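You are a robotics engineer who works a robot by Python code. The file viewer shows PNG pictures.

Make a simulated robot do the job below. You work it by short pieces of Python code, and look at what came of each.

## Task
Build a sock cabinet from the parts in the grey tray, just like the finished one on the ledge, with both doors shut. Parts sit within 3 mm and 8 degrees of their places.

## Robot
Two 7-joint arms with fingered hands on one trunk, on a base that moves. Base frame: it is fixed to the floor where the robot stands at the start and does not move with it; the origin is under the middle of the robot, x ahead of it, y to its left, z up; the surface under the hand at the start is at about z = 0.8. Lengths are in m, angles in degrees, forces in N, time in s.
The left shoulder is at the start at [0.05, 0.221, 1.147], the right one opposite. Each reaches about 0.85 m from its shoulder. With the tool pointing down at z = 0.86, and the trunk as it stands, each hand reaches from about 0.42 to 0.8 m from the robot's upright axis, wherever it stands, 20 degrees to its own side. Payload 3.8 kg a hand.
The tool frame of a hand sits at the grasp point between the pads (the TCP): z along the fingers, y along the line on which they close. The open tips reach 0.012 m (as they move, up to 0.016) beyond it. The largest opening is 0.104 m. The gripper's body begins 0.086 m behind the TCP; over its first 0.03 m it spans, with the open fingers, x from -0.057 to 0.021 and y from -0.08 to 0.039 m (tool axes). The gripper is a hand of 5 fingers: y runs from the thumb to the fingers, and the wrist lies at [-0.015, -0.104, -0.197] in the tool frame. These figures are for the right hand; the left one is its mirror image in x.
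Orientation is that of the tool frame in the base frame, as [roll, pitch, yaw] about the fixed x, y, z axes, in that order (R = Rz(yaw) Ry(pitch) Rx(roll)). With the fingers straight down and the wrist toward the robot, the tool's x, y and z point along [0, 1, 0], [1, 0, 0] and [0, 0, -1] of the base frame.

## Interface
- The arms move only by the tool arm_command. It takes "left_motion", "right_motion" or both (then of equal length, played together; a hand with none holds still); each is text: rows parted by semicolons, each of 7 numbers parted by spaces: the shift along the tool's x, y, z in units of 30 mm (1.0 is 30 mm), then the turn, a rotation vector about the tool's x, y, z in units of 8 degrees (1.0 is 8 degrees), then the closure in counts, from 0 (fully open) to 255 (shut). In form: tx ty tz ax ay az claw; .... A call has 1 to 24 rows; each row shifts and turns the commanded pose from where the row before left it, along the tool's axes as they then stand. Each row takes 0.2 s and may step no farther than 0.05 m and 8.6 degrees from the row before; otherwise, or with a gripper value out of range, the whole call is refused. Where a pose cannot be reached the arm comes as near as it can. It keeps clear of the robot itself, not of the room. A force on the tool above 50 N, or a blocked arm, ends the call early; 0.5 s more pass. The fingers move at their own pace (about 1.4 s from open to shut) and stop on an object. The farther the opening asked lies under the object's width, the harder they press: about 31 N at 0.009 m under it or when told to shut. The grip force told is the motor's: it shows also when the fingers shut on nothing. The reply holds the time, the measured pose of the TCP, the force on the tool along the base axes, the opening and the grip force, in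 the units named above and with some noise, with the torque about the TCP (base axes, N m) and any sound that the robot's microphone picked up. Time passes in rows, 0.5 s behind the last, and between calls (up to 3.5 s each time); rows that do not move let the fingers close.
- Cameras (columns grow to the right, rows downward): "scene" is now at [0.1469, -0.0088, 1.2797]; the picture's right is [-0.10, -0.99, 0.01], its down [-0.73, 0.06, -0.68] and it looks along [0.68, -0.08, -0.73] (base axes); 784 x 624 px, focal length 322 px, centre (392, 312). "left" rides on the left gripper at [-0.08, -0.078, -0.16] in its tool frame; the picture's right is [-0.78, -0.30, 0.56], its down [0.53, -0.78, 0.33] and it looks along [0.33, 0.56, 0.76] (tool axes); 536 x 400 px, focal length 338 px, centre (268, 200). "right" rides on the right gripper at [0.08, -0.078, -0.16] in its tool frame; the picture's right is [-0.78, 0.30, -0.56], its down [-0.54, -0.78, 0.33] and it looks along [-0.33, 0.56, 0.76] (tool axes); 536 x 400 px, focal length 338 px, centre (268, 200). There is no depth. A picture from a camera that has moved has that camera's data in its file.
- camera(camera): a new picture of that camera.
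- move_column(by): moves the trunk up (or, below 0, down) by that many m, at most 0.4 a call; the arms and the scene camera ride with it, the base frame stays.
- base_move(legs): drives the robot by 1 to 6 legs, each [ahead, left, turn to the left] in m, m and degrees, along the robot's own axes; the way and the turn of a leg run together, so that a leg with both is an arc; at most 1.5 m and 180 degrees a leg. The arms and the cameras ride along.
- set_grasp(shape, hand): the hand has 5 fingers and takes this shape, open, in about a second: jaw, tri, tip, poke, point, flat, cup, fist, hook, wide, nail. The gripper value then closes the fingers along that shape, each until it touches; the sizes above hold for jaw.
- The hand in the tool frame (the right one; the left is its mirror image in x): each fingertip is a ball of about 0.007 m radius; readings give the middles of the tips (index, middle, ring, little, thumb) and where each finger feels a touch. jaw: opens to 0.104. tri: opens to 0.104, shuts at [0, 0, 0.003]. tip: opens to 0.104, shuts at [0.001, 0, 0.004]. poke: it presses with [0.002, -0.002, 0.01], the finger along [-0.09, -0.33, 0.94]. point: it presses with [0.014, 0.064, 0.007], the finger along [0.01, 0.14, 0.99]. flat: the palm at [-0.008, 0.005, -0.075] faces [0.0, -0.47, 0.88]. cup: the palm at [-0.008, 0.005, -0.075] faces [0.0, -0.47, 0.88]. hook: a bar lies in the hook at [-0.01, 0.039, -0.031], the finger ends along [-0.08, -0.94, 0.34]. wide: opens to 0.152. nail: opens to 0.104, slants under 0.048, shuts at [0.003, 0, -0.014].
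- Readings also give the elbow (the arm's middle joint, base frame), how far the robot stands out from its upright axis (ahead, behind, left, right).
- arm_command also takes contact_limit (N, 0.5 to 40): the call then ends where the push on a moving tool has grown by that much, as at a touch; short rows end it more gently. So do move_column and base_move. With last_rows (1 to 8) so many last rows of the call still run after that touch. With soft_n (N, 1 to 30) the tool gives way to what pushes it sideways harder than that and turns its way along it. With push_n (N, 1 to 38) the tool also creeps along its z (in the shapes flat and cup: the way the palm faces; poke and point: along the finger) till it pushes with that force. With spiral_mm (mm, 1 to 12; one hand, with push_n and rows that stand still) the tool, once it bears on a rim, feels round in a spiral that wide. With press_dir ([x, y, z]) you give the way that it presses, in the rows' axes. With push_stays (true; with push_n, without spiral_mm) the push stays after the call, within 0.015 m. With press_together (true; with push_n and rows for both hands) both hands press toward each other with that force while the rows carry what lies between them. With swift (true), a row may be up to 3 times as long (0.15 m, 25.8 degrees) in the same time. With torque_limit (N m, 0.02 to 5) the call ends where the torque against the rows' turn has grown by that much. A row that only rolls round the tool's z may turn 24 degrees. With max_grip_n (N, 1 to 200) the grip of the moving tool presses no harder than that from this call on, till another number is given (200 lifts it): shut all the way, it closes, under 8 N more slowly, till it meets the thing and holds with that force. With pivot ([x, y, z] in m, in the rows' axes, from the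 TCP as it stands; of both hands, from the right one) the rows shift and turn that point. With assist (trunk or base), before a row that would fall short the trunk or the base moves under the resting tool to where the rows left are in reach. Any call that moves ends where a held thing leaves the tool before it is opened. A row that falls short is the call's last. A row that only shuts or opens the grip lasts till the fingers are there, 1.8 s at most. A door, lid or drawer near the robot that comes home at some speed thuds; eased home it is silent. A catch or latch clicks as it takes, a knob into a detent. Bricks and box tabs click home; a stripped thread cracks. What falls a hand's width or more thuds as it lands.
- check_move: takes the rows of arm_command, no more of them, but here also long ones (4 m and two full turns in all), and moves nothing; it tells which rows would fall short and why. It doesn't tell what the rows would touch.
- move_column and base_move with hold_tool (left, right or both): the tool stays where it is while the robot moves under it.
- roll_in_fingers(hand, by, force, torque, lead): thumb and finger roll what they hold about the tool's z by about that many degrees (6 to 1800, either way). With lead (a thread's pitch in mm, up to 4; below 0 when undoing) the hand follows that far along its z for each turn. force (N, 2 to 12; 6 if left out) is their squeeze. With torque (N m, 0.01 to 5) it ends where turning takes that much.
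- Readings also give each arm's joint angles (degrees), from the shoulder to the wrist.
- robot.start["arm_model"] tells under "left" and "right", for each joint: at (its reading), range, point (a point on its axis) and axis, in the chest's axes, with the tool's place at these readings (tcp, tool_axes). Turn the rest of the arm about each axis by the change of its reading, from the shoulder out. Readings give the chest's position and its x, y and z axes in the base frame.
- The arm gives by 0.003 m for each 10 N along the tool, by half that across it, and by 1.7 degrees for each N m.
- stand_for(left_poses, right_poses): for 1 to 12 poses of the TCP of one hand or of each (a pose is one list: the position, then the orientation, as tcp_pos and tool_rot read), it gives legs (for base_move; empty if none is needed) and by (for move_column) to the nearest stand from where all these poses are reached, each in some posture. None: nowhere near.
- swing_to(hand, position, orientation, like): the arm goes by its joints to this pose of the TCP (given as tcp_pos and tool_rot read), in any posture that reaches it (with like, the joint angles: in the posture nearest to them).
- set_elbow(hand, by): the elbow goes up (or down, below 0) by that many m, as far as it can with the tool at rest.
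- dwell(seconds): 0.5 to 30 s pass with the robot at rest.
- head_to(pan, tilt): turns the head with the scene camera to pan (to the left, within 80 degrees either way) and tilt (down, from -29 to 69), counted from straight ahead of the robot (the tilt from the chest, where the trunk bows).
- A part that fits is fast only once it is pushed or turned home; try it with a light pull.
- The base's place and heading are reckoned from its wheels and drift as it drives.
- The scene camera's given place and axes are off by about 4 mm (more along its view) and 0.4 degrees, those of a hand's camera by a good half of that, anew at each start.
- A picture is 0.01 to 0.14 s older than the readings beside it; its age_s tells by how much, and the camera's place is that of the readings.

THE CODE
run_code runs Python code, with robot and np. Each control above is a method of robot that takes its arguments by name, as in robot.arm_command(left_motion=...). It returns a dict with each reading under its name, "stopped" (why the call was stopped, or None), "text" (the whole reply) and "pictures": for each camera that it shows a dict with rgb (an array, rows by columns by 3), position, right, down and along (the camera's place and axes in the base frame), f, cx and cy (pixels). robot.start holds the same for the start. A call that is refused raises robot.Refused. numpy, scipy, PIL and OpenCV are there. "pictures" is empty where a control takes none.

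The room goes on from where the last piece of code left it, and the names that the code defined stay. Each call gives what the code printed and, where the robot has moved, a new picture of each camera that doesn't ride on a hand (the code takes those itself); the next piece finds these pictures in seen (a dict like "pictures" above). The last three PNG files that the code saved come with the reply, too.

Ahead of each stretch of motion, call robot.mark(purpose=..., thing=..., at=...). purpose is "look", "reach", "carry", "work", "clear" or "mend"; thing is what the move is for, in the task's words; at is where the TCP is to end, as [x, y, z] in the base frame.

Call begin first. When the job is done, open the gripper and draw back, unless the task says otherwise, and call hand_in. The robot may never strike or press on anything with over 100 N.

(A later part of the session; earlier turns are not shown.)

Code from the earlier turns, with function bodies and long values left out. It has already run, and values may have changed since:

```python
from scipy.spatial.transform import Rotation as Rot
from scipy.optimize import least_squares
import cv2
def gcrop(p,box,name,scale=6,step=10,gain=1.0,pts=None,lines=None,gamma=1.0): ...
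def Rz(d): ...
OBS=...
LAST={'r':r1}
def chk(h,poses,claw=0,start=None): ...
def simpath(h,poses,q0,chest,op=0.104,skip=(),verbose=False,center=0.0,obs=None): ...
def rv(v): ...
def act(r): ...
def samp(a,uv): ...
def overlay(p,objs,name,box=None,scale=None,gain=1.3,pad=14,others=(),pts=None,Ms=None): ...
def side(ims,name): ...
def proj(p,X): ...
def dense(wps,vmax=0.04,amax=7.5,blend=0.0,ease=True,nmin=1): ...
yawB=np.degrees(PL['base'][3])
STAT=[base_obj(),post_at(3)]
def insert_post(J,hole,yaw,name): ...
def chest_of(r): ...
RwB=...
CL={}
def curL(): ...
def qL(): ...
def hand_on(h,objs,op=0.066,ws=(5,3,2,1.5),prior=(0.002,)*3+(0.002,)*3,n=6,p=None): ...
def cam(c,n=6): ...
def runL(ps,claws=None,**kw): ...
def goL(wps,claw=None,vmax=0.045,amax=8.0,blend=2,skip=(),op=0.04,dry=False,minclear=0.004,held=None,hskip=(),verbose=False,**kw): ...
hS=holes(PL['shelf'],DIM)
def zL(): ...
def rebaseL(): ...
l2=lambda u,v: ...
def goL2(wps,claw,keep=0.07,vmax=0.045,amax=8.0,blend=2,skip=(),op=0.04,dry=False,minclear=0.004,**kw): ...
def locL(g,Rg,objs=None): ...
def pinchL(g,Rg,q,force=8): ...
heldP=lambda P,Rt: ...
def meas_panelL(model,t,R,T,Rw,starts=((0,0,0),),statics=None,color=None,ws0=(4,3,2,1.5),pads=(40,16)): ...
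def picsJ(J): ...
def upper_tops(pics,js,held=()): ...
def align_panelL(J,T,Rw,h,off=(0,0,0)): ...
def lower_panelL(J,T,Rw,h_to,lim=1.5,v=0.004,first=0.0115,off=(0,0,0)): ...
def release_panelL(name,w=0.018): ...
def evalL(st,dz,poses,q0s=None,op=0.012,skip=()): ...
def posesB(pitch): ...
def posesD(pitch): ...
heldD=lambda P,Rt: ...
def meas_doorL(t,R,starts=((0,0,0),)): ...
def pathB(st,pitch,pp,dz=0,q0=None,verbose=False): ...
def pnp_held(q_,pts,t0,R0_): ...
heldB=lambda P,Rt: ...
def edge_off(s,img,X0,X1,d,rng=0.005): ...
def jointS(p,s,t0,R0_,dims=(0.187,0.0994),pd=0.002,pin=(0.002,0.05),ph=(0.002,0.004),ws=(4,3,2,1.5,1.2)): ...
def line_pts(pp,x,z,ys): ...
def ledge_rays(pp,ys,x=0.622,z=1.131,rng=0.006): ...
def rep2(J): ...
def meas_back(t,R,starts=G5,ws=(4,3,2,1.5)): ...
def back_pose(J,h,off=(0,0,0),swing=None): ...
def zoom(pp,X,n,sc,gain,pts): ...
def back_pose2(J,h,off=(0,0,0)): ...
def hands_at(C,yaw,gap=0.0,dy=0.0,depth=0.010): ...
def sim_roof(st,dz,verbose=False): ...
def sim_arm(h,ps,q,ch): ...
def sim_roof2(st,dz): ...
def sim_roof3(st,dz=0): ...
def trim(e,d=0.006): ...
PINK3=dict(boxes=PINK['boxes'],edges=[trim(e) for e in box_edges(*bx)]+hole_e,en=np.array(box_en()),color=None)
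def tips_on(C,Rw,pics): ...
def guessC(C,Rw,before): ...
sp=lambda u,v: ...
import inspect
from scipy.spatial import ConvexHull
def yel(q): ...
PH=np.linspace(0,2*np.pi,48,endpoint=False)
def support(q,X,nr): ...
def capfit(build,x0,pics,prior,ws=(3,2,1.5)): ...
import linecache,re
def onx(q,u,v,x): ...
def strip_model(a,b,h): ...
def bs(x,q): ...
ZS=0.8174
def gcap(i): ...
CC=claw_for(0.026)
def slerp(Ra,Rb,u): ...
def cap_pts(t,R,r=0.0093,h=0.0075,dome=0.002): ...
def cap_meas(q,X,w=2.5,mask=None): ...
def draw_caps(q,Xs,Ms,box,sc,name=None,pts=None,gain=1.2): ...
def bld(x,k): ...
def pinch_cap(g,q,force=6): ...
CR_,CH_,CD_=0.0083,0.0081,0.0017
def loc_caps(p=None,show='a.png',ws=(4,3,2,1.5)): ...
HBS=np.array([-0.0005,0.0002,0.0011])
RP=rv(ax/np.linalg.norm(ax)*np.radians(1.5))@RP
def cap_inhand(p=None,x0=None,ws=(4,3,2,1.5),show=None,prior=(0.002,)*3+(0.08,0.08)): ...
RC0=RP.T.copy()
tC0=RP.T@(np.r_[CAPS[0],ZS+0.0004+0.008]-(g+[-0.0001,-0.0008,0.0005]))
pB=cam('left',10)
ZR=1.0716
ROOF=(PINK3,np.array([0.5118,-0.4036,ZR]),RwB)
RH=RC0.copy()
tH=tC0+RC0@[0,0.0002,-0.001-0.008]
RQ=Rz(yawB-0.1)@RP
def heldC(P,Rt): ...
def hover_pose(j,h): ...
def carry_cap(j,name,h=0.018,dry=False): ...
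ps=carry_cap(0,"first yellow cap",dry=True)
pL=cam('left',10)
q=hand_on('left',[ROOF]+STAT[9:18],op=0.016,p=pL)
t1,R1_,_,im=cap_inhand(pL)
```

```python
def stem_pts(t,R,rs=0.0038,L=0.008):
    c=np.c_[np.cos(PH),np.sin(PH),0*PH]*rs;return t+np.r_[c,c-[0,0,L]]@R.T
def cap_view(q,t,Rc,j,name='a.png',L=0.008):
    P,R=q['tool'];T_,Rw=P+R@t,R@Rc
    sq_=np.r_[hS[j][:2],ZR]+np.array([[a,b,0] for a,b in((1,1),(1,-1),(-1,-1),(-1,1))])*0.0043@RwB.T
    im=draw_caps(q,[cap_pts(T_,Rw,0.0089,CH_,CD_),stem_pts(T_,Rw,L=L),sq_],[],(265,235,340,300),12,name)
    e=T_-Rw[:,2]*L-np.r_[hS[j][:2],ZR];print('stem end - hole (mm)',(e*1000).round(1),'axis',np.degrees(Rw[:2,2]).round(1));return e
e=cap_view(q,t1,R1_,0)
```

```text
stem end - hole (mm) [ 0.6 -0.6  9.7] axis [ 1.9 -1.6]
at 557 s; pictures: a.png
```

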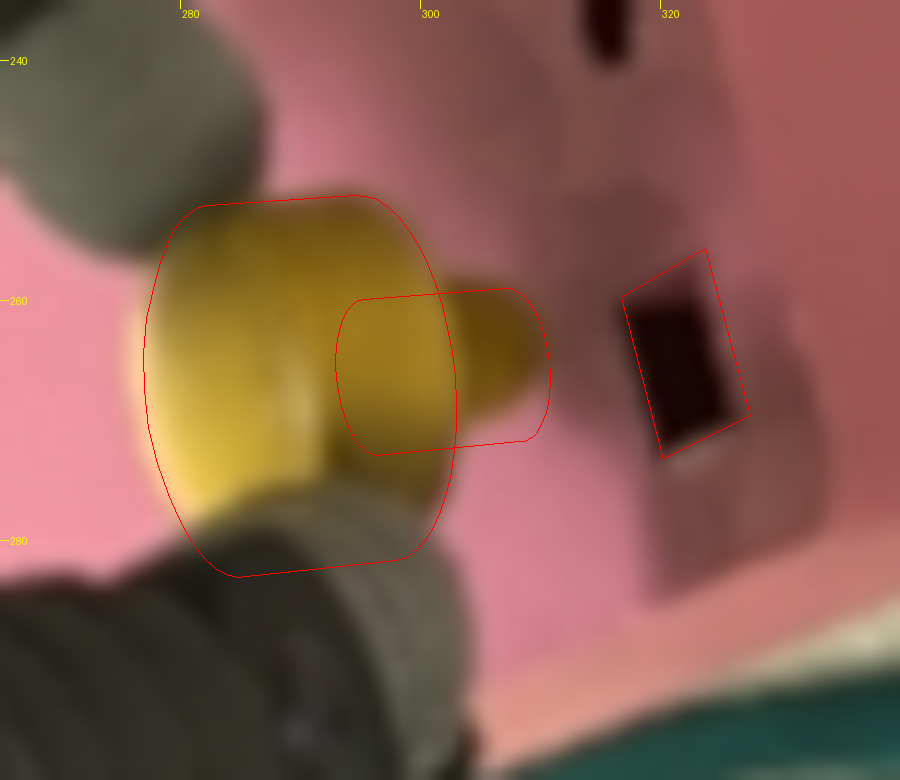

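```python
def hull2(q,X):
    uv=proj(q,X);H=ConvexHull(uv);return uv[H.vertices],H.equations
def sdist(eq,P): return (P@eq[:,:2].T+eq[:,2]).max(1)
def outline(q,X,step=0.8):
    V,eq=hull2(q,X);V=np.r_[V,V[:1]];s=np.r_[0,np.cumsum(np.linalg.norm(np.diff(V,axis=0),axis=1))];t=np.arange(0,s[-1],step)
    P=np.c_[np.interp(t,s,V[:,0]),np.interp(t,s,V[:,1])];N=eq[(P@eq[:,:2].T+eq[:,2]).argmax(1),:2];return P,N
def edge_at(q,P,N,w):
    if '_g' not in q: q['_g']=cv2.GaussianBlur(np.asarray(q['rgb']).astype(np.float32),(0,0),0.5)
    s=np.arange(-w-1,w+1.01,0.25);A=samp(q['_g'],P[:,None]+s[None,:,None]*N[:,None])
    ins=samp(q['_g'],P-(w+1.0)*N);g=np.linalg.norm(A[:,4:]-A[:,:-4],axis=2);s2=s[2:-2];j=(g*np.exp(-0.5*(s2/w)**2)).argmax(1);ii=np.arange(len(j))
    W=g**2*np.exp(-0.5*((s2[None]-s2[j][:,None])/0.8)**2);off=(W*s2).sum(1)/W.sum(1)
    out=samp(q['_g'],P+(w+1.0)*N);yl=lambda c:(c[:,1]-c[:,2])/(c[:,0]+c[:,1]+10)*2
    return P+off[:,None]*N,(g[ii,j]>6)&(yl(ins)>0.42)&(yl(out)<yl(ins)-0.12)
def stem_pts(t,R,rs=0.0038,L=0.008,ch=0.0012):
    c=np.c_[np.cos(PH),np.sin(PH),0*PH];return t+np.r_[c*rs,c*rs-[0,0,L-ch],c*(rs-ch)-[0,0,L]]@R.T
CG=dict(r=0.009,h=0.008,d=0.002,rs=0.0038,L=0.008)
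def cap_fit(q,free=False,ws=(3,2,1.5),name='a.png',j=None,pp=(0.0007,0.001,0.0015,0.06,0.06),x0=None):
    P,R=q['tool'];ks=list(CG)
    def pose(x): 
        Rc=RC0@rv([x[3],x[4],0]);return tC0+RC0@x[:3]-Rc@[0,0,0.008],Rc
    def bld(x):
        t,Rc=pose(x);G={k:CG[k]+x[5+i] for i,k in enumerate(ks)};T_,Rw=P+R@t,R@Rc
        return cap_pts(T_,Rw,G['r'],G['h'],G['d']),stem_pts(T_,Rw,G['rs'],G['L'])
    xp=np.r_[0,0,-0.0008,np.zeros(7)];x=xp.copy() if x0 is None else x0.copy();pr=np.r_[pp,[0.0006,0.0006,0.0006,0.0005,0.002] if free else [1e-5]*5]
    for w in ws:
        A,B=bld(x);eA=hull2(q,A)[1];Ms=[]
        for k,X in enumerate((A,B)):
            Pp,N=outline(q,X);ok=np.linalg.norm(Pp-[290,290],axis=1)>17
            ok&=(sdist(eA,Pp)>1.5) if k else (sdist(hull2(q,B)[1],Pp)>1.5)
            Q,gd=edge_at(q,Pp,N,w);Ms.append(Q[ok&gd])
        def res(x_):
            r=np.concatenate([sdist(hull2(q,X)[1],M) for X,M in zip(bld(x_),Ms)])/0.35
            return np.r_[np.sign(r)*np.sqrt(np.log1p(r*r))*0.6,(x_-xp)/pr]
        s=least_squares(res,x,x_scale=0.001,diff_step=None);x=s.x
    sd=np.sqrt(np.diag(np.linalg.inv(s.jac.T@s.jac)));t,Rc=pose(x)
    print('cap shift',(x[:3]*1000).round(1),'tilt',np.degrees(x[3:5]).round(1),'sd',np.degrees(sd[3:5]).round(1),'geom',(x[5:]*1000).round(2) if free else '',[len(m) for m in Ms])
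    Xs=list(bld(x));e=None
    if j is not None:
        hc=np.r_[hS[j][:2],ZR];Xs.append(hc+np.array([[a,b,0] for a,b in((1,1),(1,-1),(-1,-1),(-1,1))])*0.0043@RwB.T)
        Rw=R@Rc;e=P+R@t-Rw[:,2]*(CG['L']+x[9])-hc;print('stem end - hole (mm)',(e*1000).round(1),'axis',np.degrees(Rw[:2,2]).round(1))
    im=draw_caps(q,Xs,[(None,np.ones(len(m),bool),m) for m in Ms],(265,235,340,300),12,name)
    return dict(t=t,R=Rc,x=x,e=e,q=q,im=im)
J=cap_fit(q,free=True,j=0)
```

```text
cap shift [ 0.2  0.8 -0.8] tilt [-2.7  0.8] sd [0.8 2.2] geom [-0.48 -0.29 -0.51 -0.37  0.28] [65, 24]
stem end - hole (mm) [ 0.8 -1.8  9.2] axis [0.8 2.6]
at 557 s; pictures: a.png
```

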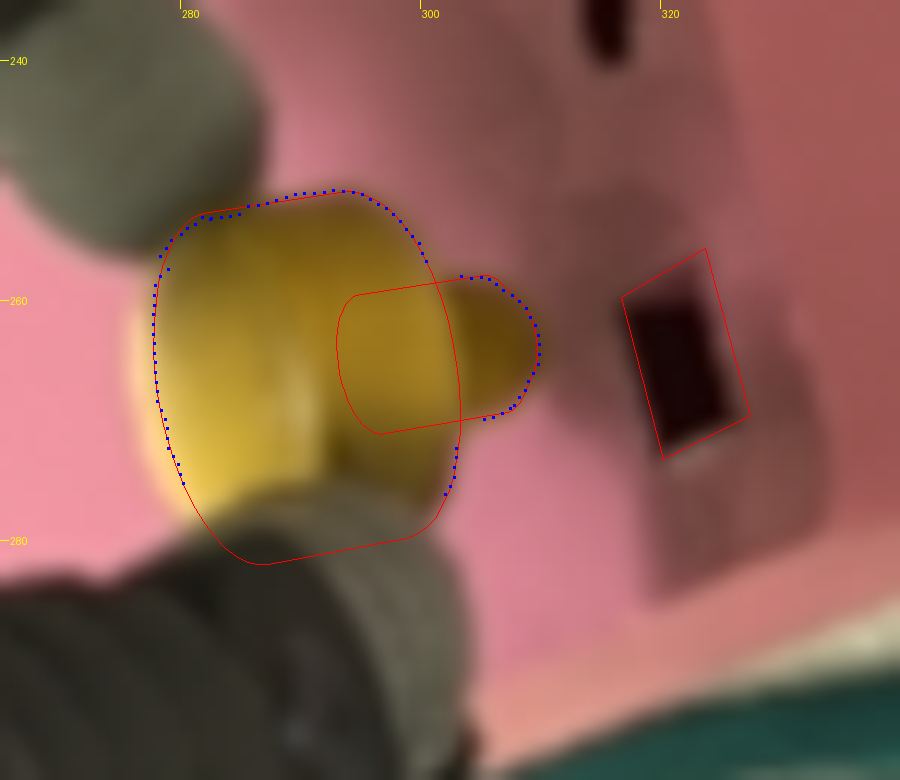

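```python
CG=dict(r=0.0086,h=0.0078,d=0.0016,rs=0.0035,L=0.0083)
def cap_target(J,j,hz,k=0.7):
    P,R=J['q']['tool'];ax=(R@J['R'])[:,2];Rt=rv(np.cross(ax,[0,0,1])*k)@R
    end=J['t']-J['R'][:,2]*CG['L'];return np.r_[hS[j][:2],ZR+hz]-Rt@end,Rt
def align_cap(J,j,hz=0.0015):
    CL['p'],CL['R']=[v.copy() for v in J['q']['tool']];P0=curL()[0];Pt,Rt=cap_target(J,j,hz)
    ps=dense([curL(),(np.r_[Pt[:2],0.55*P0[2]+0.45*Pt[2]],Rt,0.004),(Pt,Rt,0.003)],blend=0,ease=False,amax=2)
    return runL(ps,255,contact_limit=1.5)
def meas_cap(j,name='a.png'):
    q=hand_on('left',[ROOF]+STAT[9:18],op=0.016,n=10);return cap_fit(q,j=j,name=name)
r=align_cap(J,0);J=meas_cap(0)
```

```text
t 558.3 stop None | left [0.4433, -0.3064, 1.0931] [-179.7, -35.8, 18.1] F [-0.6, -0.4, -0.5] w 0.0105 g 2.5 q [100.4, 18.0, -99.1, 127.3, 42.6, -67.0, 33.2]
    left_touch: [[0.0005, 0.0068, 0.0055], -, -, -, [-0.0011, -0.0098, 0.0047]]
left delta [0.9 0.1 0.3] [-0.   -0.16 -0.06] 1536 0.23
cap shift [-0.   1.1 -0.5] tilt [-2.8  4.2] sd [0.7 1.1] geom  [64, 27]
stem end - hole (mm) [-1.5  0.7  2.1] axis [3.7 1.2]
at 558 s; pictures: scene, a.png
```

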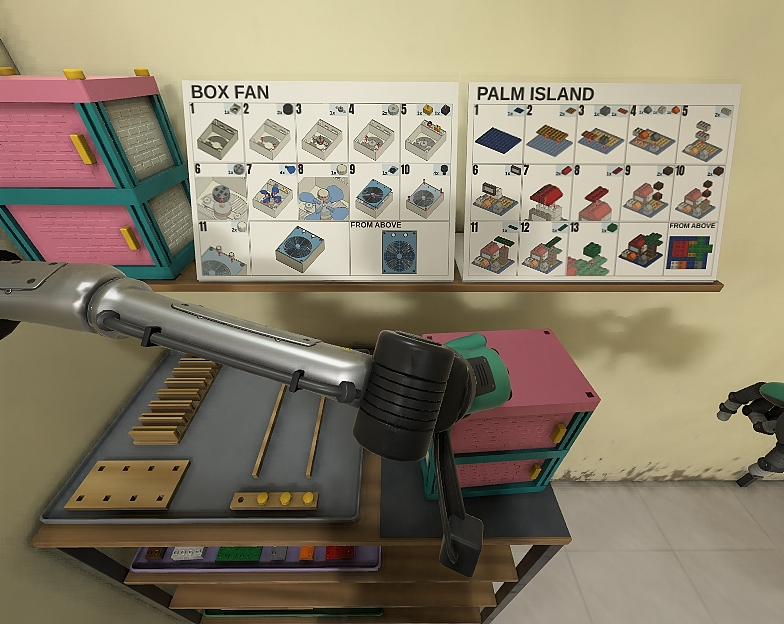

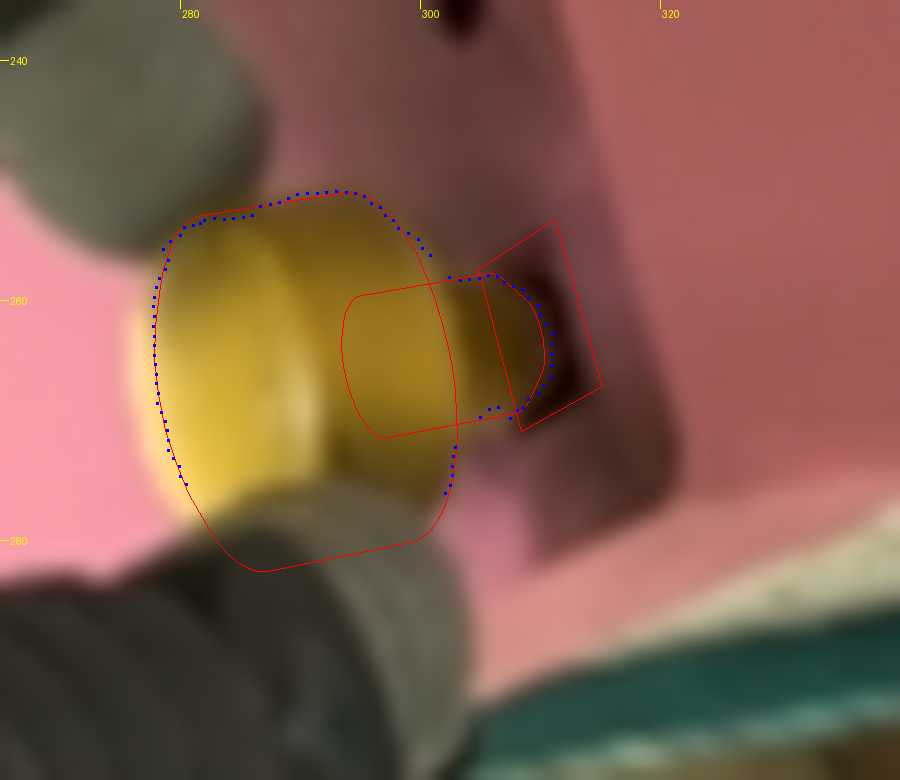

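```python
def insert_cap(J,j,name,e=None,lim=2.0):
    P,R=J['q']['tool'];CL['p'],CL['R']=P.copy(),R.copy();e=J['e'] if e is None else np.array(e);z0=zL()
    Ph=P-e-[0,0,CG['L']];robot.mark(purpose="carry",thing=name,at=[float(v) for v in Ph]);h0=P[2]-Ph[2]
    hs=[min(h0-0.0003,0.0095),0.0075,0.005,0.0025,0.0,-0.0015,-0.003]
    r=runL([(Ph+[0,0,h],R) for h in hs],255,contact_limit=lim);print('above home mm',round((P[2]+zL()-z0-Ph[2])*1000,1));return r
r=insert_cap(J,0,"first yellow cap",e=[-0.0008,0.0006,0.0019])
J=meas_cap(0)
```

```text
t 560.1 stop stopped in row 7 (left hand): the force on the tool changed by as much as was asked; the commanded pose now lies on the row's line, as far along as the tool got | left [0.4423, -0.3091, 1.0844] [-179.7, -35.8, 18.1] F [0.4, 0.5, 0.1] w 0.0104 g 3.8 q [99.3, 17.7, -100.1, 127.1, 40.8, -66.9, 33.7]
    left_touch: [[-0.0001, 0.0079, 0.0058], -, -, -, [0.0001, -0.0115, 0.0053]] | heard: snap
above home mm 1.5
left delta [-0.6  0.4 -0.4] [-0.08 -0.17 -0.06] 1531 0.26
cap shift [ 0.1  1.  -0.9] tilt [-3.4  0.7] sd [1.4 1.9] geom  [56, 0]
stem end - hole (mm) [-0.5 -0.1 -7.7] axis [0.1 1.5]
at 560 s; pictures: scene, a.png
```

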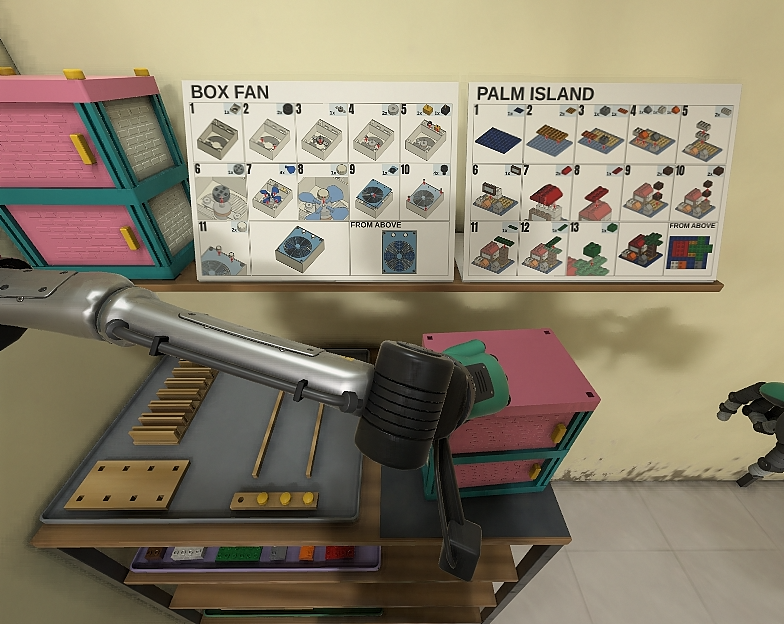

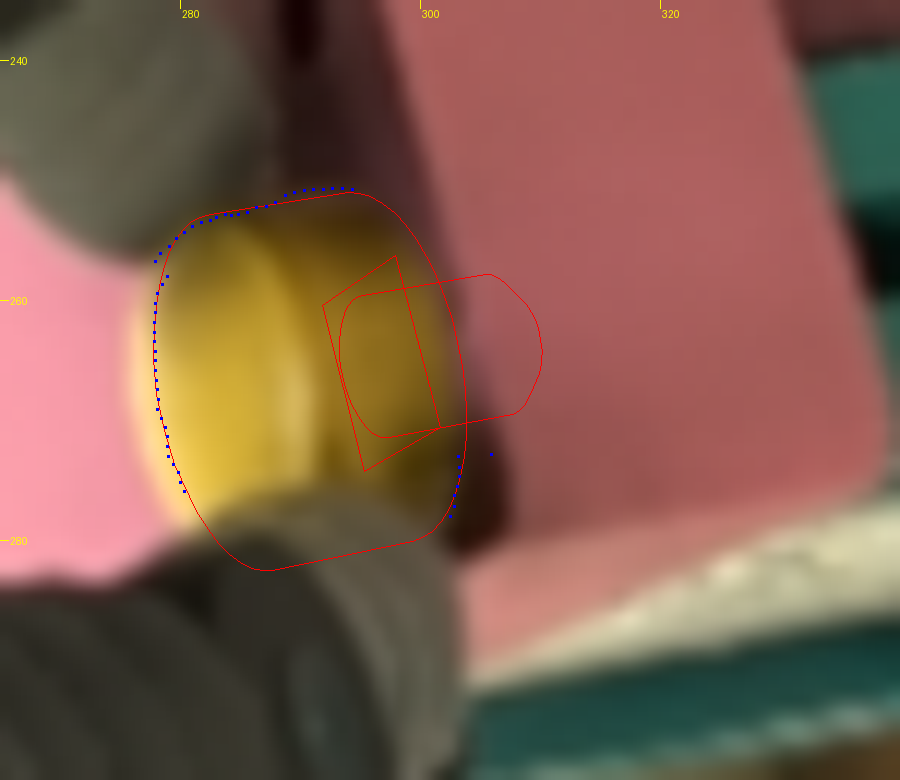

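```python
P,R=curL();robot.mark(purpose="work",thing="light pull on the first yellow cap",at=[float(v) for v in P+[0,0,0.0025]])
r=runL([(P+[0,0,z],R) for z in (0.0013,0.0025,0.0025,0.0025)],255)
J2=meas_cap(0)
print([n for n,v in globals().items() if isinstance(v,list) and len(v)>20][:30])
```

```text
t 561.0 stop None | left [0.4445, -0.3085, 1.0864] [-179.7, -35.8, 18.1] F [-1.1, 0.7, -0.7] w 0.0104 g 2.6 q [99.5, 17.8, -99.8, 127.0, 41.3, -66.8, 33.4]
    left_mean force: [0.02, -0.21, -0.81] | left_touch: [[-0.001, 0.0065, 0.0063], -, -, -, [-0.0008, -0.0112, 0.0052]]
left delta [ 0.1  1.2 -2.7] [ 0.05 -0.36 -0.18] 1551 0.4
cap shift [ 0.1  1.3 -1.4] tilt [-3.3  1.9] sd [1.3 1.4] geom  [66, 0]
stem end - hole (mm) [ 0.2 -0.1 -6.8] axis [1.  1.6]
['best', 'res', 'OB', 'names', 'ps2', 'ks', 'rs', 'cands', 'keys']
at 561 s; pictures: scene, a.png
```

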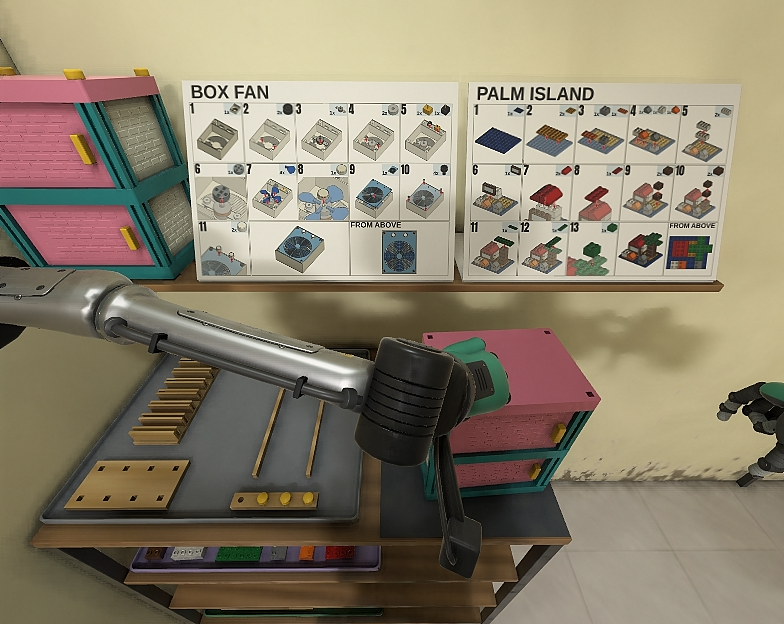

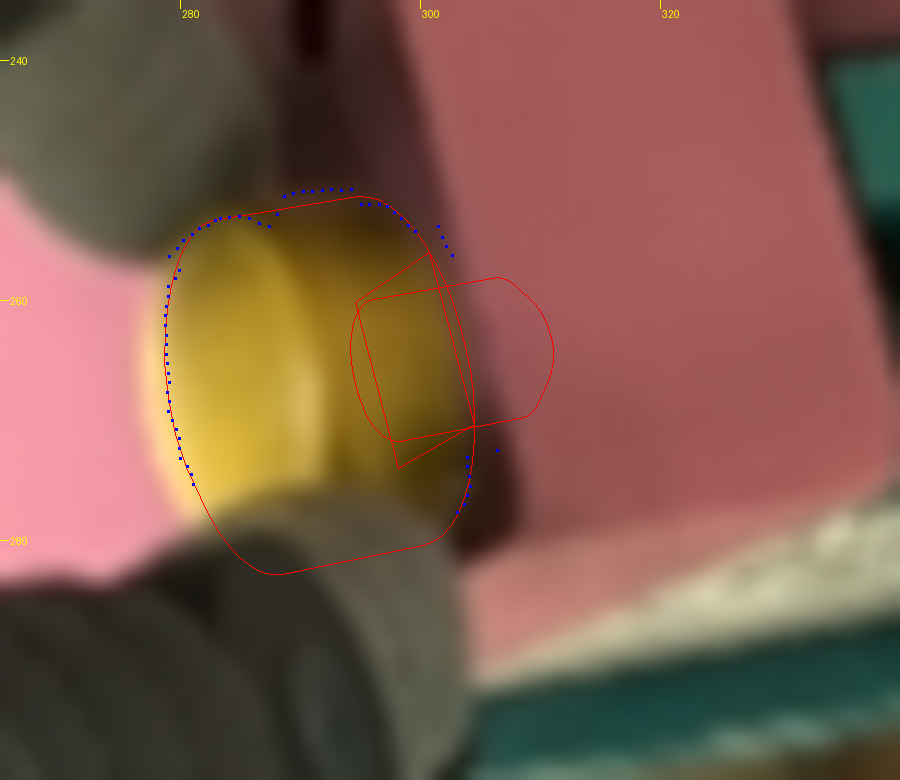

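```python
qa,qb=J['q'],J2['q']
for qq in (qa,qb):
    p0={k:v for k,v in qq.items() if k in('rgb','_sm')}
    print('tool',qq['tool'][0])
A=np.asarray(qa['rgb']).astype(np.float32);B=np.asarray(qb['rgb']).astype(np.float32)
def shift(box):
    a=cv2.cvtColor(A[box[1]:box[3],box[0]:box[2]],cv2.COLOR_RGB2GRAY);b=cv2.cvtColor(B[box[1]:box[3],box[0]:box[2]],cv2.COLOR_RGB2GRAY)
    W=np.eye(2,3,dtype=np.float32)
    try: cv2.findTransformECC(a,b,W,cv2.MOTION_TRANSLATION,(3,100,1e-6),None,3)
    except Exception as e: return None
    return W[:,2].round(2)
for n,bx in dict(roofcorner=(315,245,345,285),pinhole=(283,228,298,246),upperhandle=(305,40,360,80),lowerhandle=(400,65,450,100),shelfFL=(420,220,470,270),poster=(20,30,110,110),roofFR=(235,10,270,45),baseR=(435,55,470,90)).items(): print(n,shift(bx))
side([gcrop(qa,(220,0,536,320),None,2.7,step=20,gain=1.4),gcrop(qb,(220,0,536,320),None,2.7,step=20,gain=1.4)],'a.png')
```

```text
tool [ 0.4386 -0.3123  1.0843]
tool [ 0.4395 -0.3125  1.0856]
roofcorner [0.66 0.26]
pinhole [0.83 0.32]
upperhandle [ 2.87 -0.16]
lowerhandle [ 2.54 -0.47]
shelfFL [ 3.48 -0.58]
poster [ 2.14 -0.34]
roofFR [ 2.5  -0.45]
baseR [ 2.57 -0.34]
at 561 s; pictures: a.png
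```

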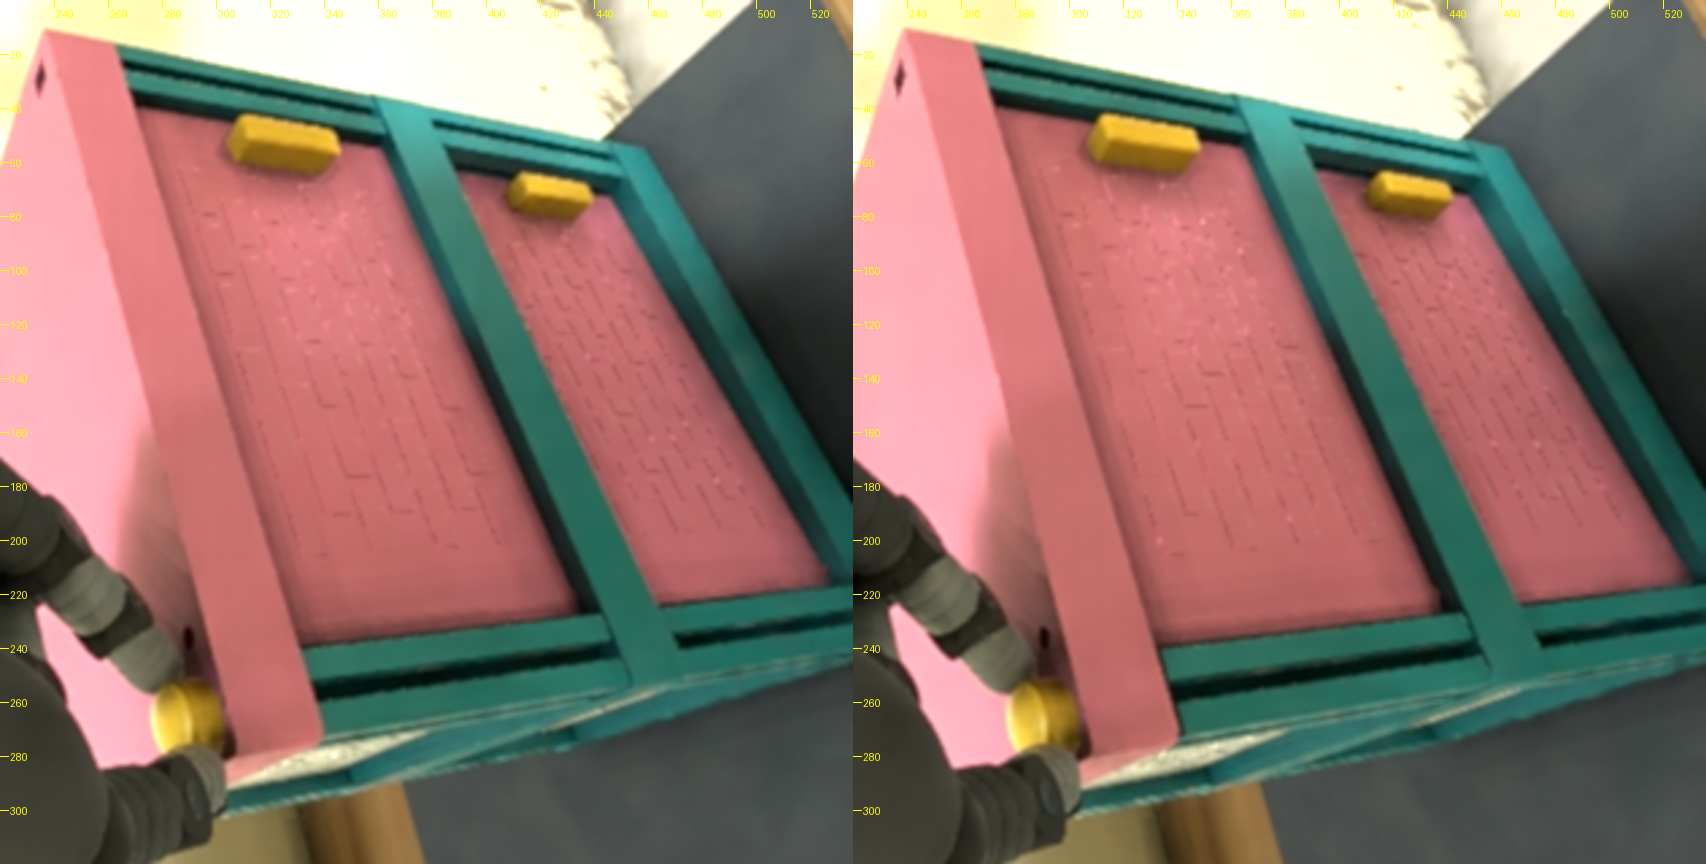

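```python
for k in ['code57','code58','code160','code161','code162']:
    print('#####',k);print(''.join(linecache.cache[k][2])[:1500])
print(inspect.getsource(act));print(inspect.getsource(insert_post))
a=[gcrop(qq,(315,215,365,290),None,8,step=10,gain=2.6) for qq in (qa,qb)]+[gcrop(qq,(425,195,475,270),None,8,step=10,gain=2.6) for qq in (qa,qb)]
side(a,'a.png')
```

```text
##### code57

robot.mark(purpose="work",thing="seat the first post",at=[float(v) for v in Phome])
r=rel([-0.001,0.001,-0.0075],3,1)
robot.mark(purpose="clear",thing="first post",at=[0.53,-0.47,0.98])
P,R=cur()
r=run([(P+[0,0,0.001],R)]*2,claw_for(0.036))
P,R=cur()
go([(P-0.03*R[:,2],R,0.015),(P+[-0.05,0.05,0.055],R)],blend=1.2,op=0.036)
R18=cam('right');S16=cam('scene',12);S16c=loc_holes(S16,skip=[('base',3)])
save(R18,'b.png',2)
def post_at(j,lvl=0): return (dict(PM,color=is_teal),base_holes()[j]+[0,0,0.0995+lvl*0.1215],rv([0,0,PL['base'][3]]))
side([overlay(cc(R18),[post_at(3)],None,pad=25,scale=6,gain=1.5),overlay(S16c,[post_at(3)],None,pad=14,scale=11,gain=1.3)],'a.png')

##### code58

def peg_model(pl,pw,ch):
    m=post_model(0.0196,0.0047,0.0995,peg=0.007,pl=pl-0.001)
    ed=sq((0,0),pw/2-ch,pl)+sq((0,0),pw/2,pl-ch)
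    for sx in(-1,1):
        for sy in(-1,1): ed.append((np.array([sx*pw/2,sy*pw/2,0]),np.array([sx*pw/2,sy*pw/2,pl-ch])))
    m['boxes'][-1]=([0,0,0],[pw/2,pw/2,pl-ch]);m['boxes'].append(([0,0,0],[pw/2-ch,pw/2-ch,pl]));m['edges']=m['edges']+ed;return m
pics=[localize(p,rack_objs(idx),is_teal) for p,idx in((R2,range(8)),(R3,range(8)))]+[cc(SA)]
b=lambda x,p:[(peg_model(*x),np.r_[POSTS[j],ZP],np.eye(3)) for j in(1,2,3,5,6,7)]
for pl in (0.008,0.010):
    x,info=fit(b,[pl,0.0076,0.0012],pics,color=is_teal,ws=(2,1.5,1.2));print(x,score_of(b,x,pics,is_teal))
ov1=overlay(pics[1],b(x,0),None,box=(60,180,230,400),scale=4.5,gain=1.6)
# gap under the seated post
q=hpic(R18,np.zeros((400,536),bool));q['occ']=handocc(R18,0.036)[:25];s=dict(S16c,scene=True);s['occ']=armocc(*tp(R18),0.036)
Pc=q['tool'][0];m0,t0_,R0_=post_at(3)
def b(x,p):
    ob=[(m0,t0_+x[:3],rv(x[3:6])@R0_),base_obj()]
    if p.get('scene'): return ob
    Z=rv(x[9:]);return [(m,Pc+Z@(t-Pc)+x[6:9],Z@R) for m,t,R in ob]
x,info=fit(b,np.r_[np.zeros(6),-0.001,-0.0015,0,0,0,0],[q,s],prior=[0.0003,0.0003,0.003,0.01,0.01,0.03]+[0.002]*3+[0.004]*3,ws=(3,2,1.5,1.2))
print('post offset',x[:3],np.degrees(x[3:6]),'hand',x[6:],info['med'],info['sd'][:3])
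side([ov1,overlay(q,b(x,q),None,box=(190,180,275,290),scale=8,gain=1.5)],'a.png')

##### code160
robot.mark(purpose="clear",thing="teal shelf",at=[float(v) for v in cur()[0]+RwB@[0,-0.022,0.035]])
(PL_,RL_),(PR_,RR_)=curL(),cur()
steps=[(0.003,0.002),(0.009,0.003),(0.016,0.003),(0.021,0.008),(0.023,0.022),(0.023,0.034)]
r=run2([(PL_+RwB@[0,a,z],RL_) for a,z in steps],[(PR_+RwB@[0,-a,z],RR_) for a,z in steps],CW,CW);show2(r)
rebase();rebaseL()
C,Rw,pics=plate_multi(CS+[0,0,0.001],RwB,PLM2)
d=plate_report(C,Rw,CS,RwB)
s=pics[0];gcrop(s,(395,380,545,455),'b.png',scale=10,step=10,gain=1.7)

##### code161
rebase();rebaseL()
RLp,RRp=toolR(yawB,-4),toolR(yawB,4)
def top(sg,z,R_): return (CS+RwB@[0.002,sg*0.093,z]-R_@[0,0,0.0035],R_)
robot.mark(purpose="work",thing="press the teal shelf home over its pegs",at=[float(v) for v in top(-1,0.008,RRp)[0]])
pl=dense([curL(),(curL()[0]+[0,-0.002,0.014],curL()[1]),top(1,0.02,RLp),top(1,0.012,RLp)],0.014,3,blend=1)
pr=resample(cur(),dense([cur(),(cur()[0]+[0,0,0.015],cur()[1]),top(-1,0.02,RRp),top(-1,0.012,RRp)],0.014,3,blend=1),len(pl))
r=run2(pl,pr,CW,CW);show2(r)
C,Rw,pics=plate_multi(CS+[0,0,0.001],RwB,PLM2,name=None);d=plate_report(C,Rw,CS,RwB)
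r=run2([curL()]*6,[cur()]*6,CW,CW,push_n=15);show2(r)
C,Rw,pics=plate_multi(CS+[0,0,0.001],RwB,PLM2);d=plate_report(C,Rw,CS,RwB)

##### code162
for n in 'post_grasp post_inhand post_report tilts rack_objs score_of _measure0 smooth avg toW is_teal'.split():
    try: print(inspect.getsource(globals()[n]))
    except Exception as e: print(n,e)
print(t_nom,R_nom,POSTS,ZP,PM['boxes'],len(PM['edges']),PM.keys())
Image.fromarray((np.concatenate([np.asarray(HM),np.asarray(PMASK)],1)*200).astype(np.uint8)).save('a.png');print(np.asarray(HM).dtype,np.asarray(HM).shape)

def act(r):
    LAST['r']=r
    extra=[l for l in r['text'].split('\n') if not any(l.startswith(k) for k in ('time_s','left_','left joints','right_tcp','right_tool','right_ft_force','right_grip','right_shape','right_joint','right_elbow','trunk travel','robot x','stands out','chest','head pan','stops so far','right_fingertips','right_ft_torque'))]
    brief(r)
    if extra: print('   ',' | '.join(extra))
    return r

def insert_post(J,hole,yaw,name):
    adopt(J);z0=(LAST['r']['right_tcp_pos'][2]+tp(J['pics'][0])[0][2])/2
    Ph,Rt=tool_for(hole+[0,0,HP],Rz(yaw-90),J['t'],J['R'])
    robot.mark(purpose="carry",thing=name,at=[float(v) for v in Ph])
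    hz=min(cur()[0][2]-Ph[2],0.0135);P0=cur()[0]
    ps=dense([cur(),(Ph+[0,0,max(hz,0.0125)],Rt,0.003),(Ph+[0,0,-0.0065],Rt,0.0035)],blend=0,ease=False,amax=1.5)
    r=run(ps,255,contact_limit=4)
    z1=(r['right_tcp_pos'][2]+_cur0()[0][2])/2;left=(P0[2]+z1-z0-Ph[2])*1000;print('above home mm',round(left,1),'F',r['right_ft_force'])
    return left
at 561 s; pictures: a.png
```

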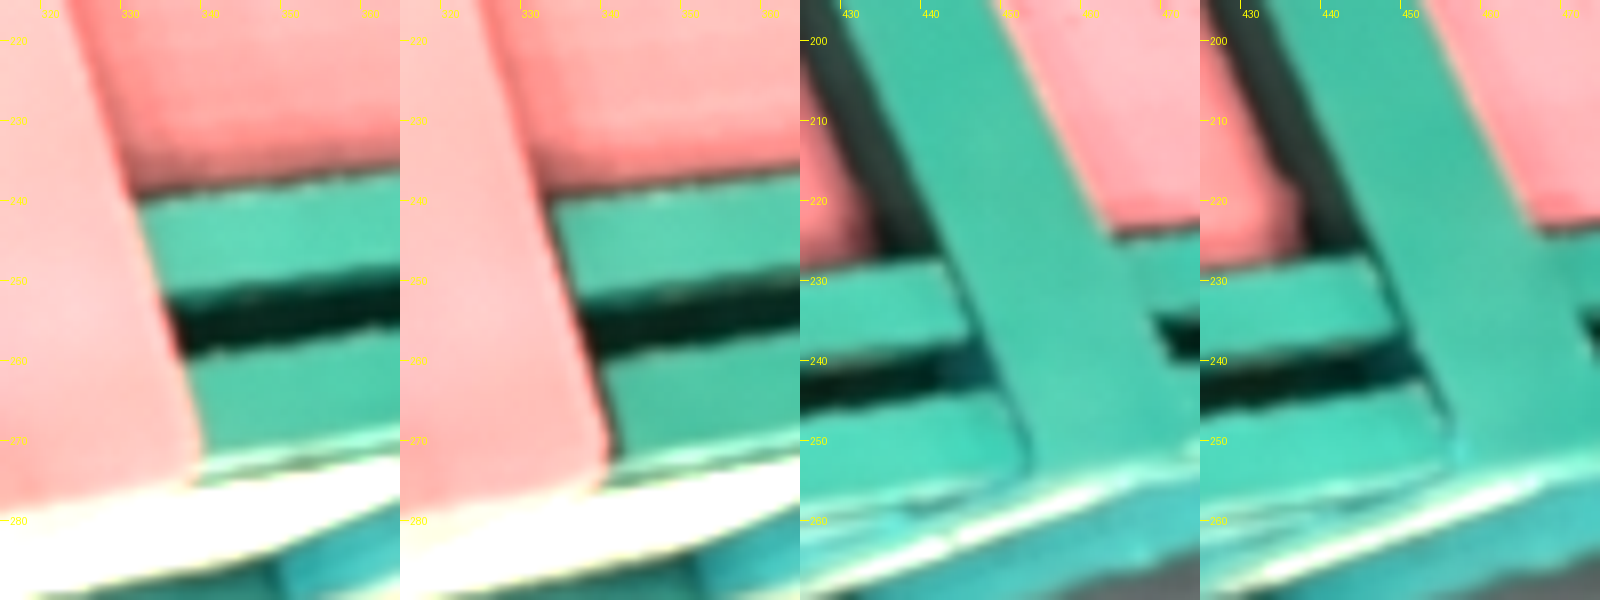

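```python
P,R=curL();robot.mark(purpose="work",thing="press the first yellow cap and the roof corner home",at=[float(v) for v in P-[0,0,0.004]])
r=runL([(P-[0,0,z],R) for z in (0.002,0.004,0.0055,0.007,0.0085,0.010)],255,contact_limit=8)
J3=meas_cap(0,name=None);qc=J3['q']
side([gcrop(qq,(265,215,365,290),None,7,step=10,gain=2.0) for qq in (qa,qc)],'a.png')
```

```text
t 562.7 stop stopped in row 6 (left hand): the force on the tool changed by as much as was asked; the commanded pose now lies on the row's line, as far along as the tool got | left [0.4431, -0.3099, 1.0838] [-179.8, -35.9, 18.1] F [-0.2, 0.4, 2.4] w 0.0116 g 5.1 q [98.9, 17.6, -100.0, 126.9, 40.5, -67.0, 33.7]
    left_touch: [[-0.0028, 0.0085, 0.0076], -, -, -, [-0.0015, -0.011, 0.0042]]
left delta [ 0.1 -0.2 -0.7] [ 0.03 -0.09 -0.08] 1555 0.24
cap shift [ 0.1  1.7 -1.4] tilt [-0.7 -5.1] sd [2. 2.] geom  [49, 0]
stem end - hole (mm) [ 1.8  0.5 -8.9] axis [-5.5 -1.4]
at 563 s; pictures: scene, a.png
```

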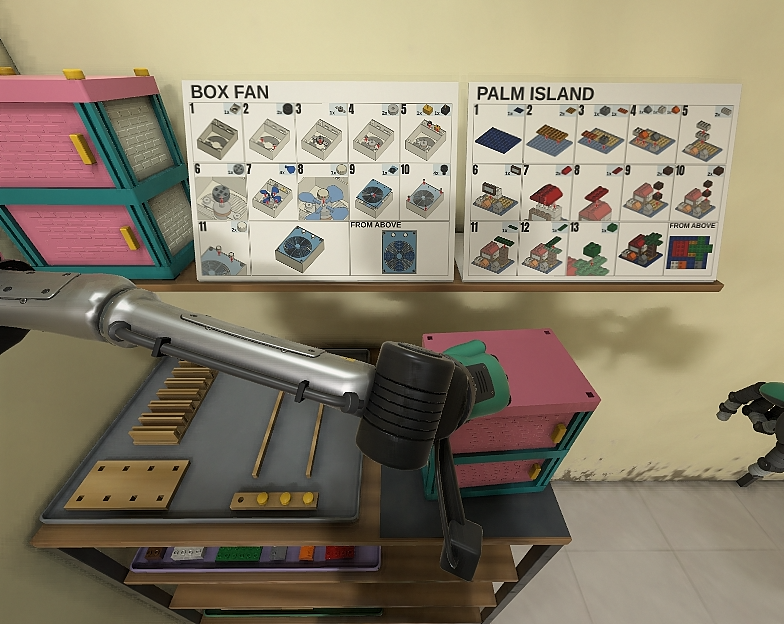

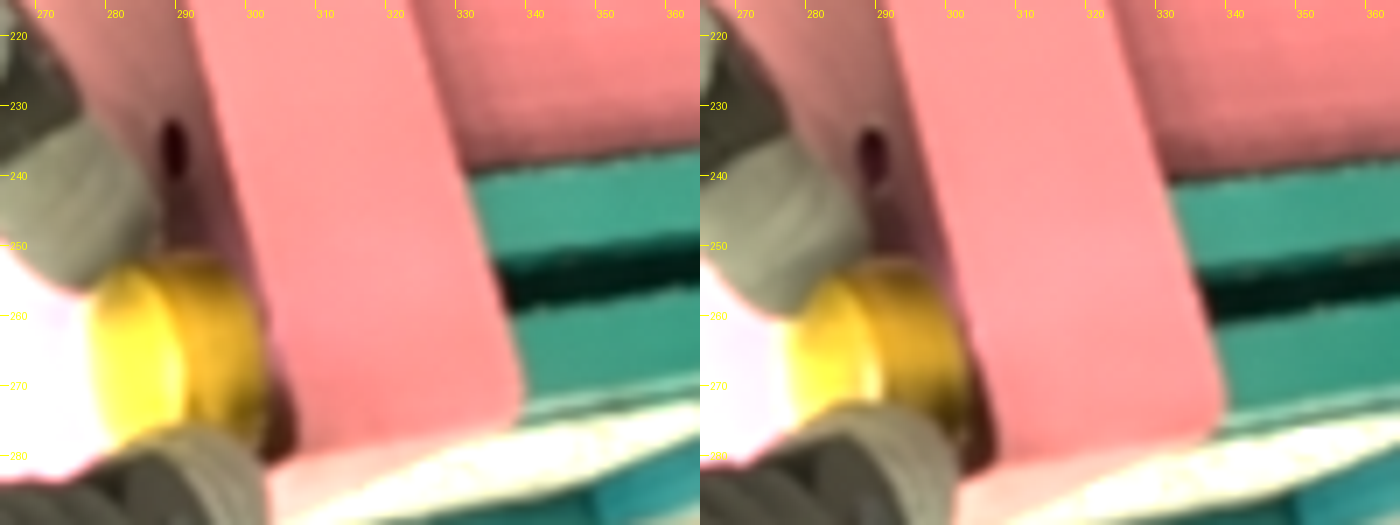

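```python
PLACED=[]
def add_cap(j): PLACED.append(j);c=np.r_[hS[j][:2],ZR];OBS['cap%d'%j]=(c-[0.009,0.009,0],c+[0.009,0.009,0.0105])
def next_cap(j,i,name,prev,dry=False):
    rebaseL();CL['p']=CL['p']+HBS*[1,1,0];P,R=curL();g=gcap(i);top=1.118
    wps=[(P+[0,0,0.0012],R),(P+[0,0,0.016],R,0.009),(np.r_[P[:2]+0.15*(np.array([0.47,-0.25])-P[:2]),top],R,0.02),(np.array([0.475,-0.21,top]),RP,0.045),(np.array([0.462,g[1]*0.6-0.055,0.945]),RP,0.045),(g+[0,0,0.05],RP,0.04),(g+[0,0,0.018],RP,0.02)]
    ps=[(P+[0,0,0.0008],R)]*2+dense(wps,0.04,8,1.6)
    sim=simpath('left',ps,qL(),chest_of(LAST['r']),op=0.026,skip=('caps','table'));ck=chk('left',ps[::2]+[ps[-1]],CC)
    print(len(ps),sim,ck)
    if dry: return ps
    assert ck.startswith('every row') and len(ps)<=30
    robot.mark(purpose="clear",thing=prev,at=[float(v) for v in ps[4][0]])
    r=runL(ps[:2],CC)
    robot.mark(purpose="reach",thing=name,at=[float(v) for v in g])
    r=runL(ps[2:],CC);add_cap(j);return r
ps=next_cap(0,1,"second yellow cap","first yellow cap",dry=True);print(np.round([p_ for p_,_ in ps],3))
```

```text
18 ({'wallL': 0.026, 'runners': 0.029, 'post0_1': 0.022, 'peg0_1': 0.018, 'sideL1': 0.027, 'door1': 0.02, 'roof': -0.003}, 'err', np.float64(0.0), 'margin', 7, array([  58.,   74., -106.,  121.,  -10.,  -13.,   22.])) every row is in reach
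[[ 0.439 -0.313  1.085]
 [ 0.439 -0.313  1.085]
 [ 0.439 -0.313  1.088]
 [ 0.439 -0.312  1.096]
 [ 0.441 -0.308  1.108]
 [ 0.45  -0.285  1.117]
 [ 0.463 -0.245  1.118]
 [ 0.472 -0.208  1.109]
 [ 0.472 -0.178  1.08 ]
 [ 0.47  -0.15   1.048]
 [ 0.467 -0.122  1.015]
 [ 0.465 -0.094  0.982]
 [ 0.46  -0.067  0.95 ]
 [ 0.448 -0.044  0.92 ]
 [ 0.433 -0.024  0.892]
 [ 0.425 -0.014  0.869]
 [ 0.425 -0.013  0.852]
 [ 0.425 -0.013  0.846]]
at 563 s; pictures: scene
```

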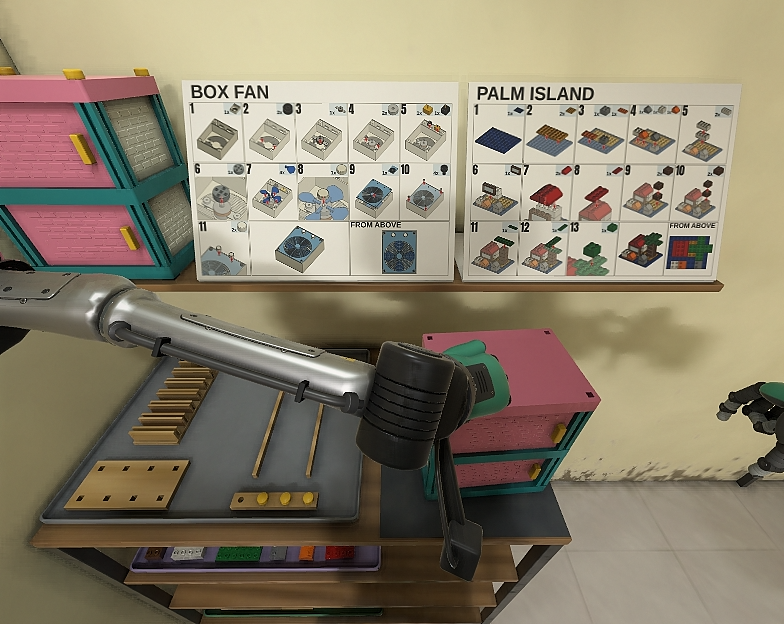

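```python
r=next_cap(0,1,"second yellow cap","first yellow cap")
LEFT=[1,2,3];g=gcap(1)
q=loc_caps(ws=(6,4,3,2,1.5));print(q['tool'][0]-g,np.degrees(Rot.from_matrix(RP.T@q['tool'][1]).as_rotvec()),r['left_grip_width'])
```

```text
18 ({'wallL': 0.026, 'runners': 0.029, 'post0_1': 0.022, 'peg0_1': 0.018, 'sideL1': 0.027, 'door1': 0.02, 'roof': -0.003}, 'err', np.float64(0.0), 'margin', 7, array([  58.,   74., -106.,  121.,  -10.,  -13.,   22.])) every row is in reach
t 564.2 stop None | left [0.4437, -0.3086, 1.0834] [-179.8, -35.8, 18.0] F [0.3, -0.3, 0.0] w 0.0238 g 0.0 q [99.0, 17.8, -100.0, 127.0, 40.7, -67.0, 33.5]
t 567.9 stop None | left [0.4278, -0.0058, 0.8476] [178.6, -35.4, 15.2] F [0.3, 0.2, -0.4] w 0.0249 g 0.0 q [56.6, 74.4, -104.7, 120.9, -7.9, -13.2, 19.9]
caps delta [-0.2 -0.3  1.1] [0.4 0.2 0.2] [36, 36, 36]
[0.0006 0.0023 0.0212] [0.2716 0.2189 0.1976] 0.0249
at 568 s; pictures: scene, a.png
```

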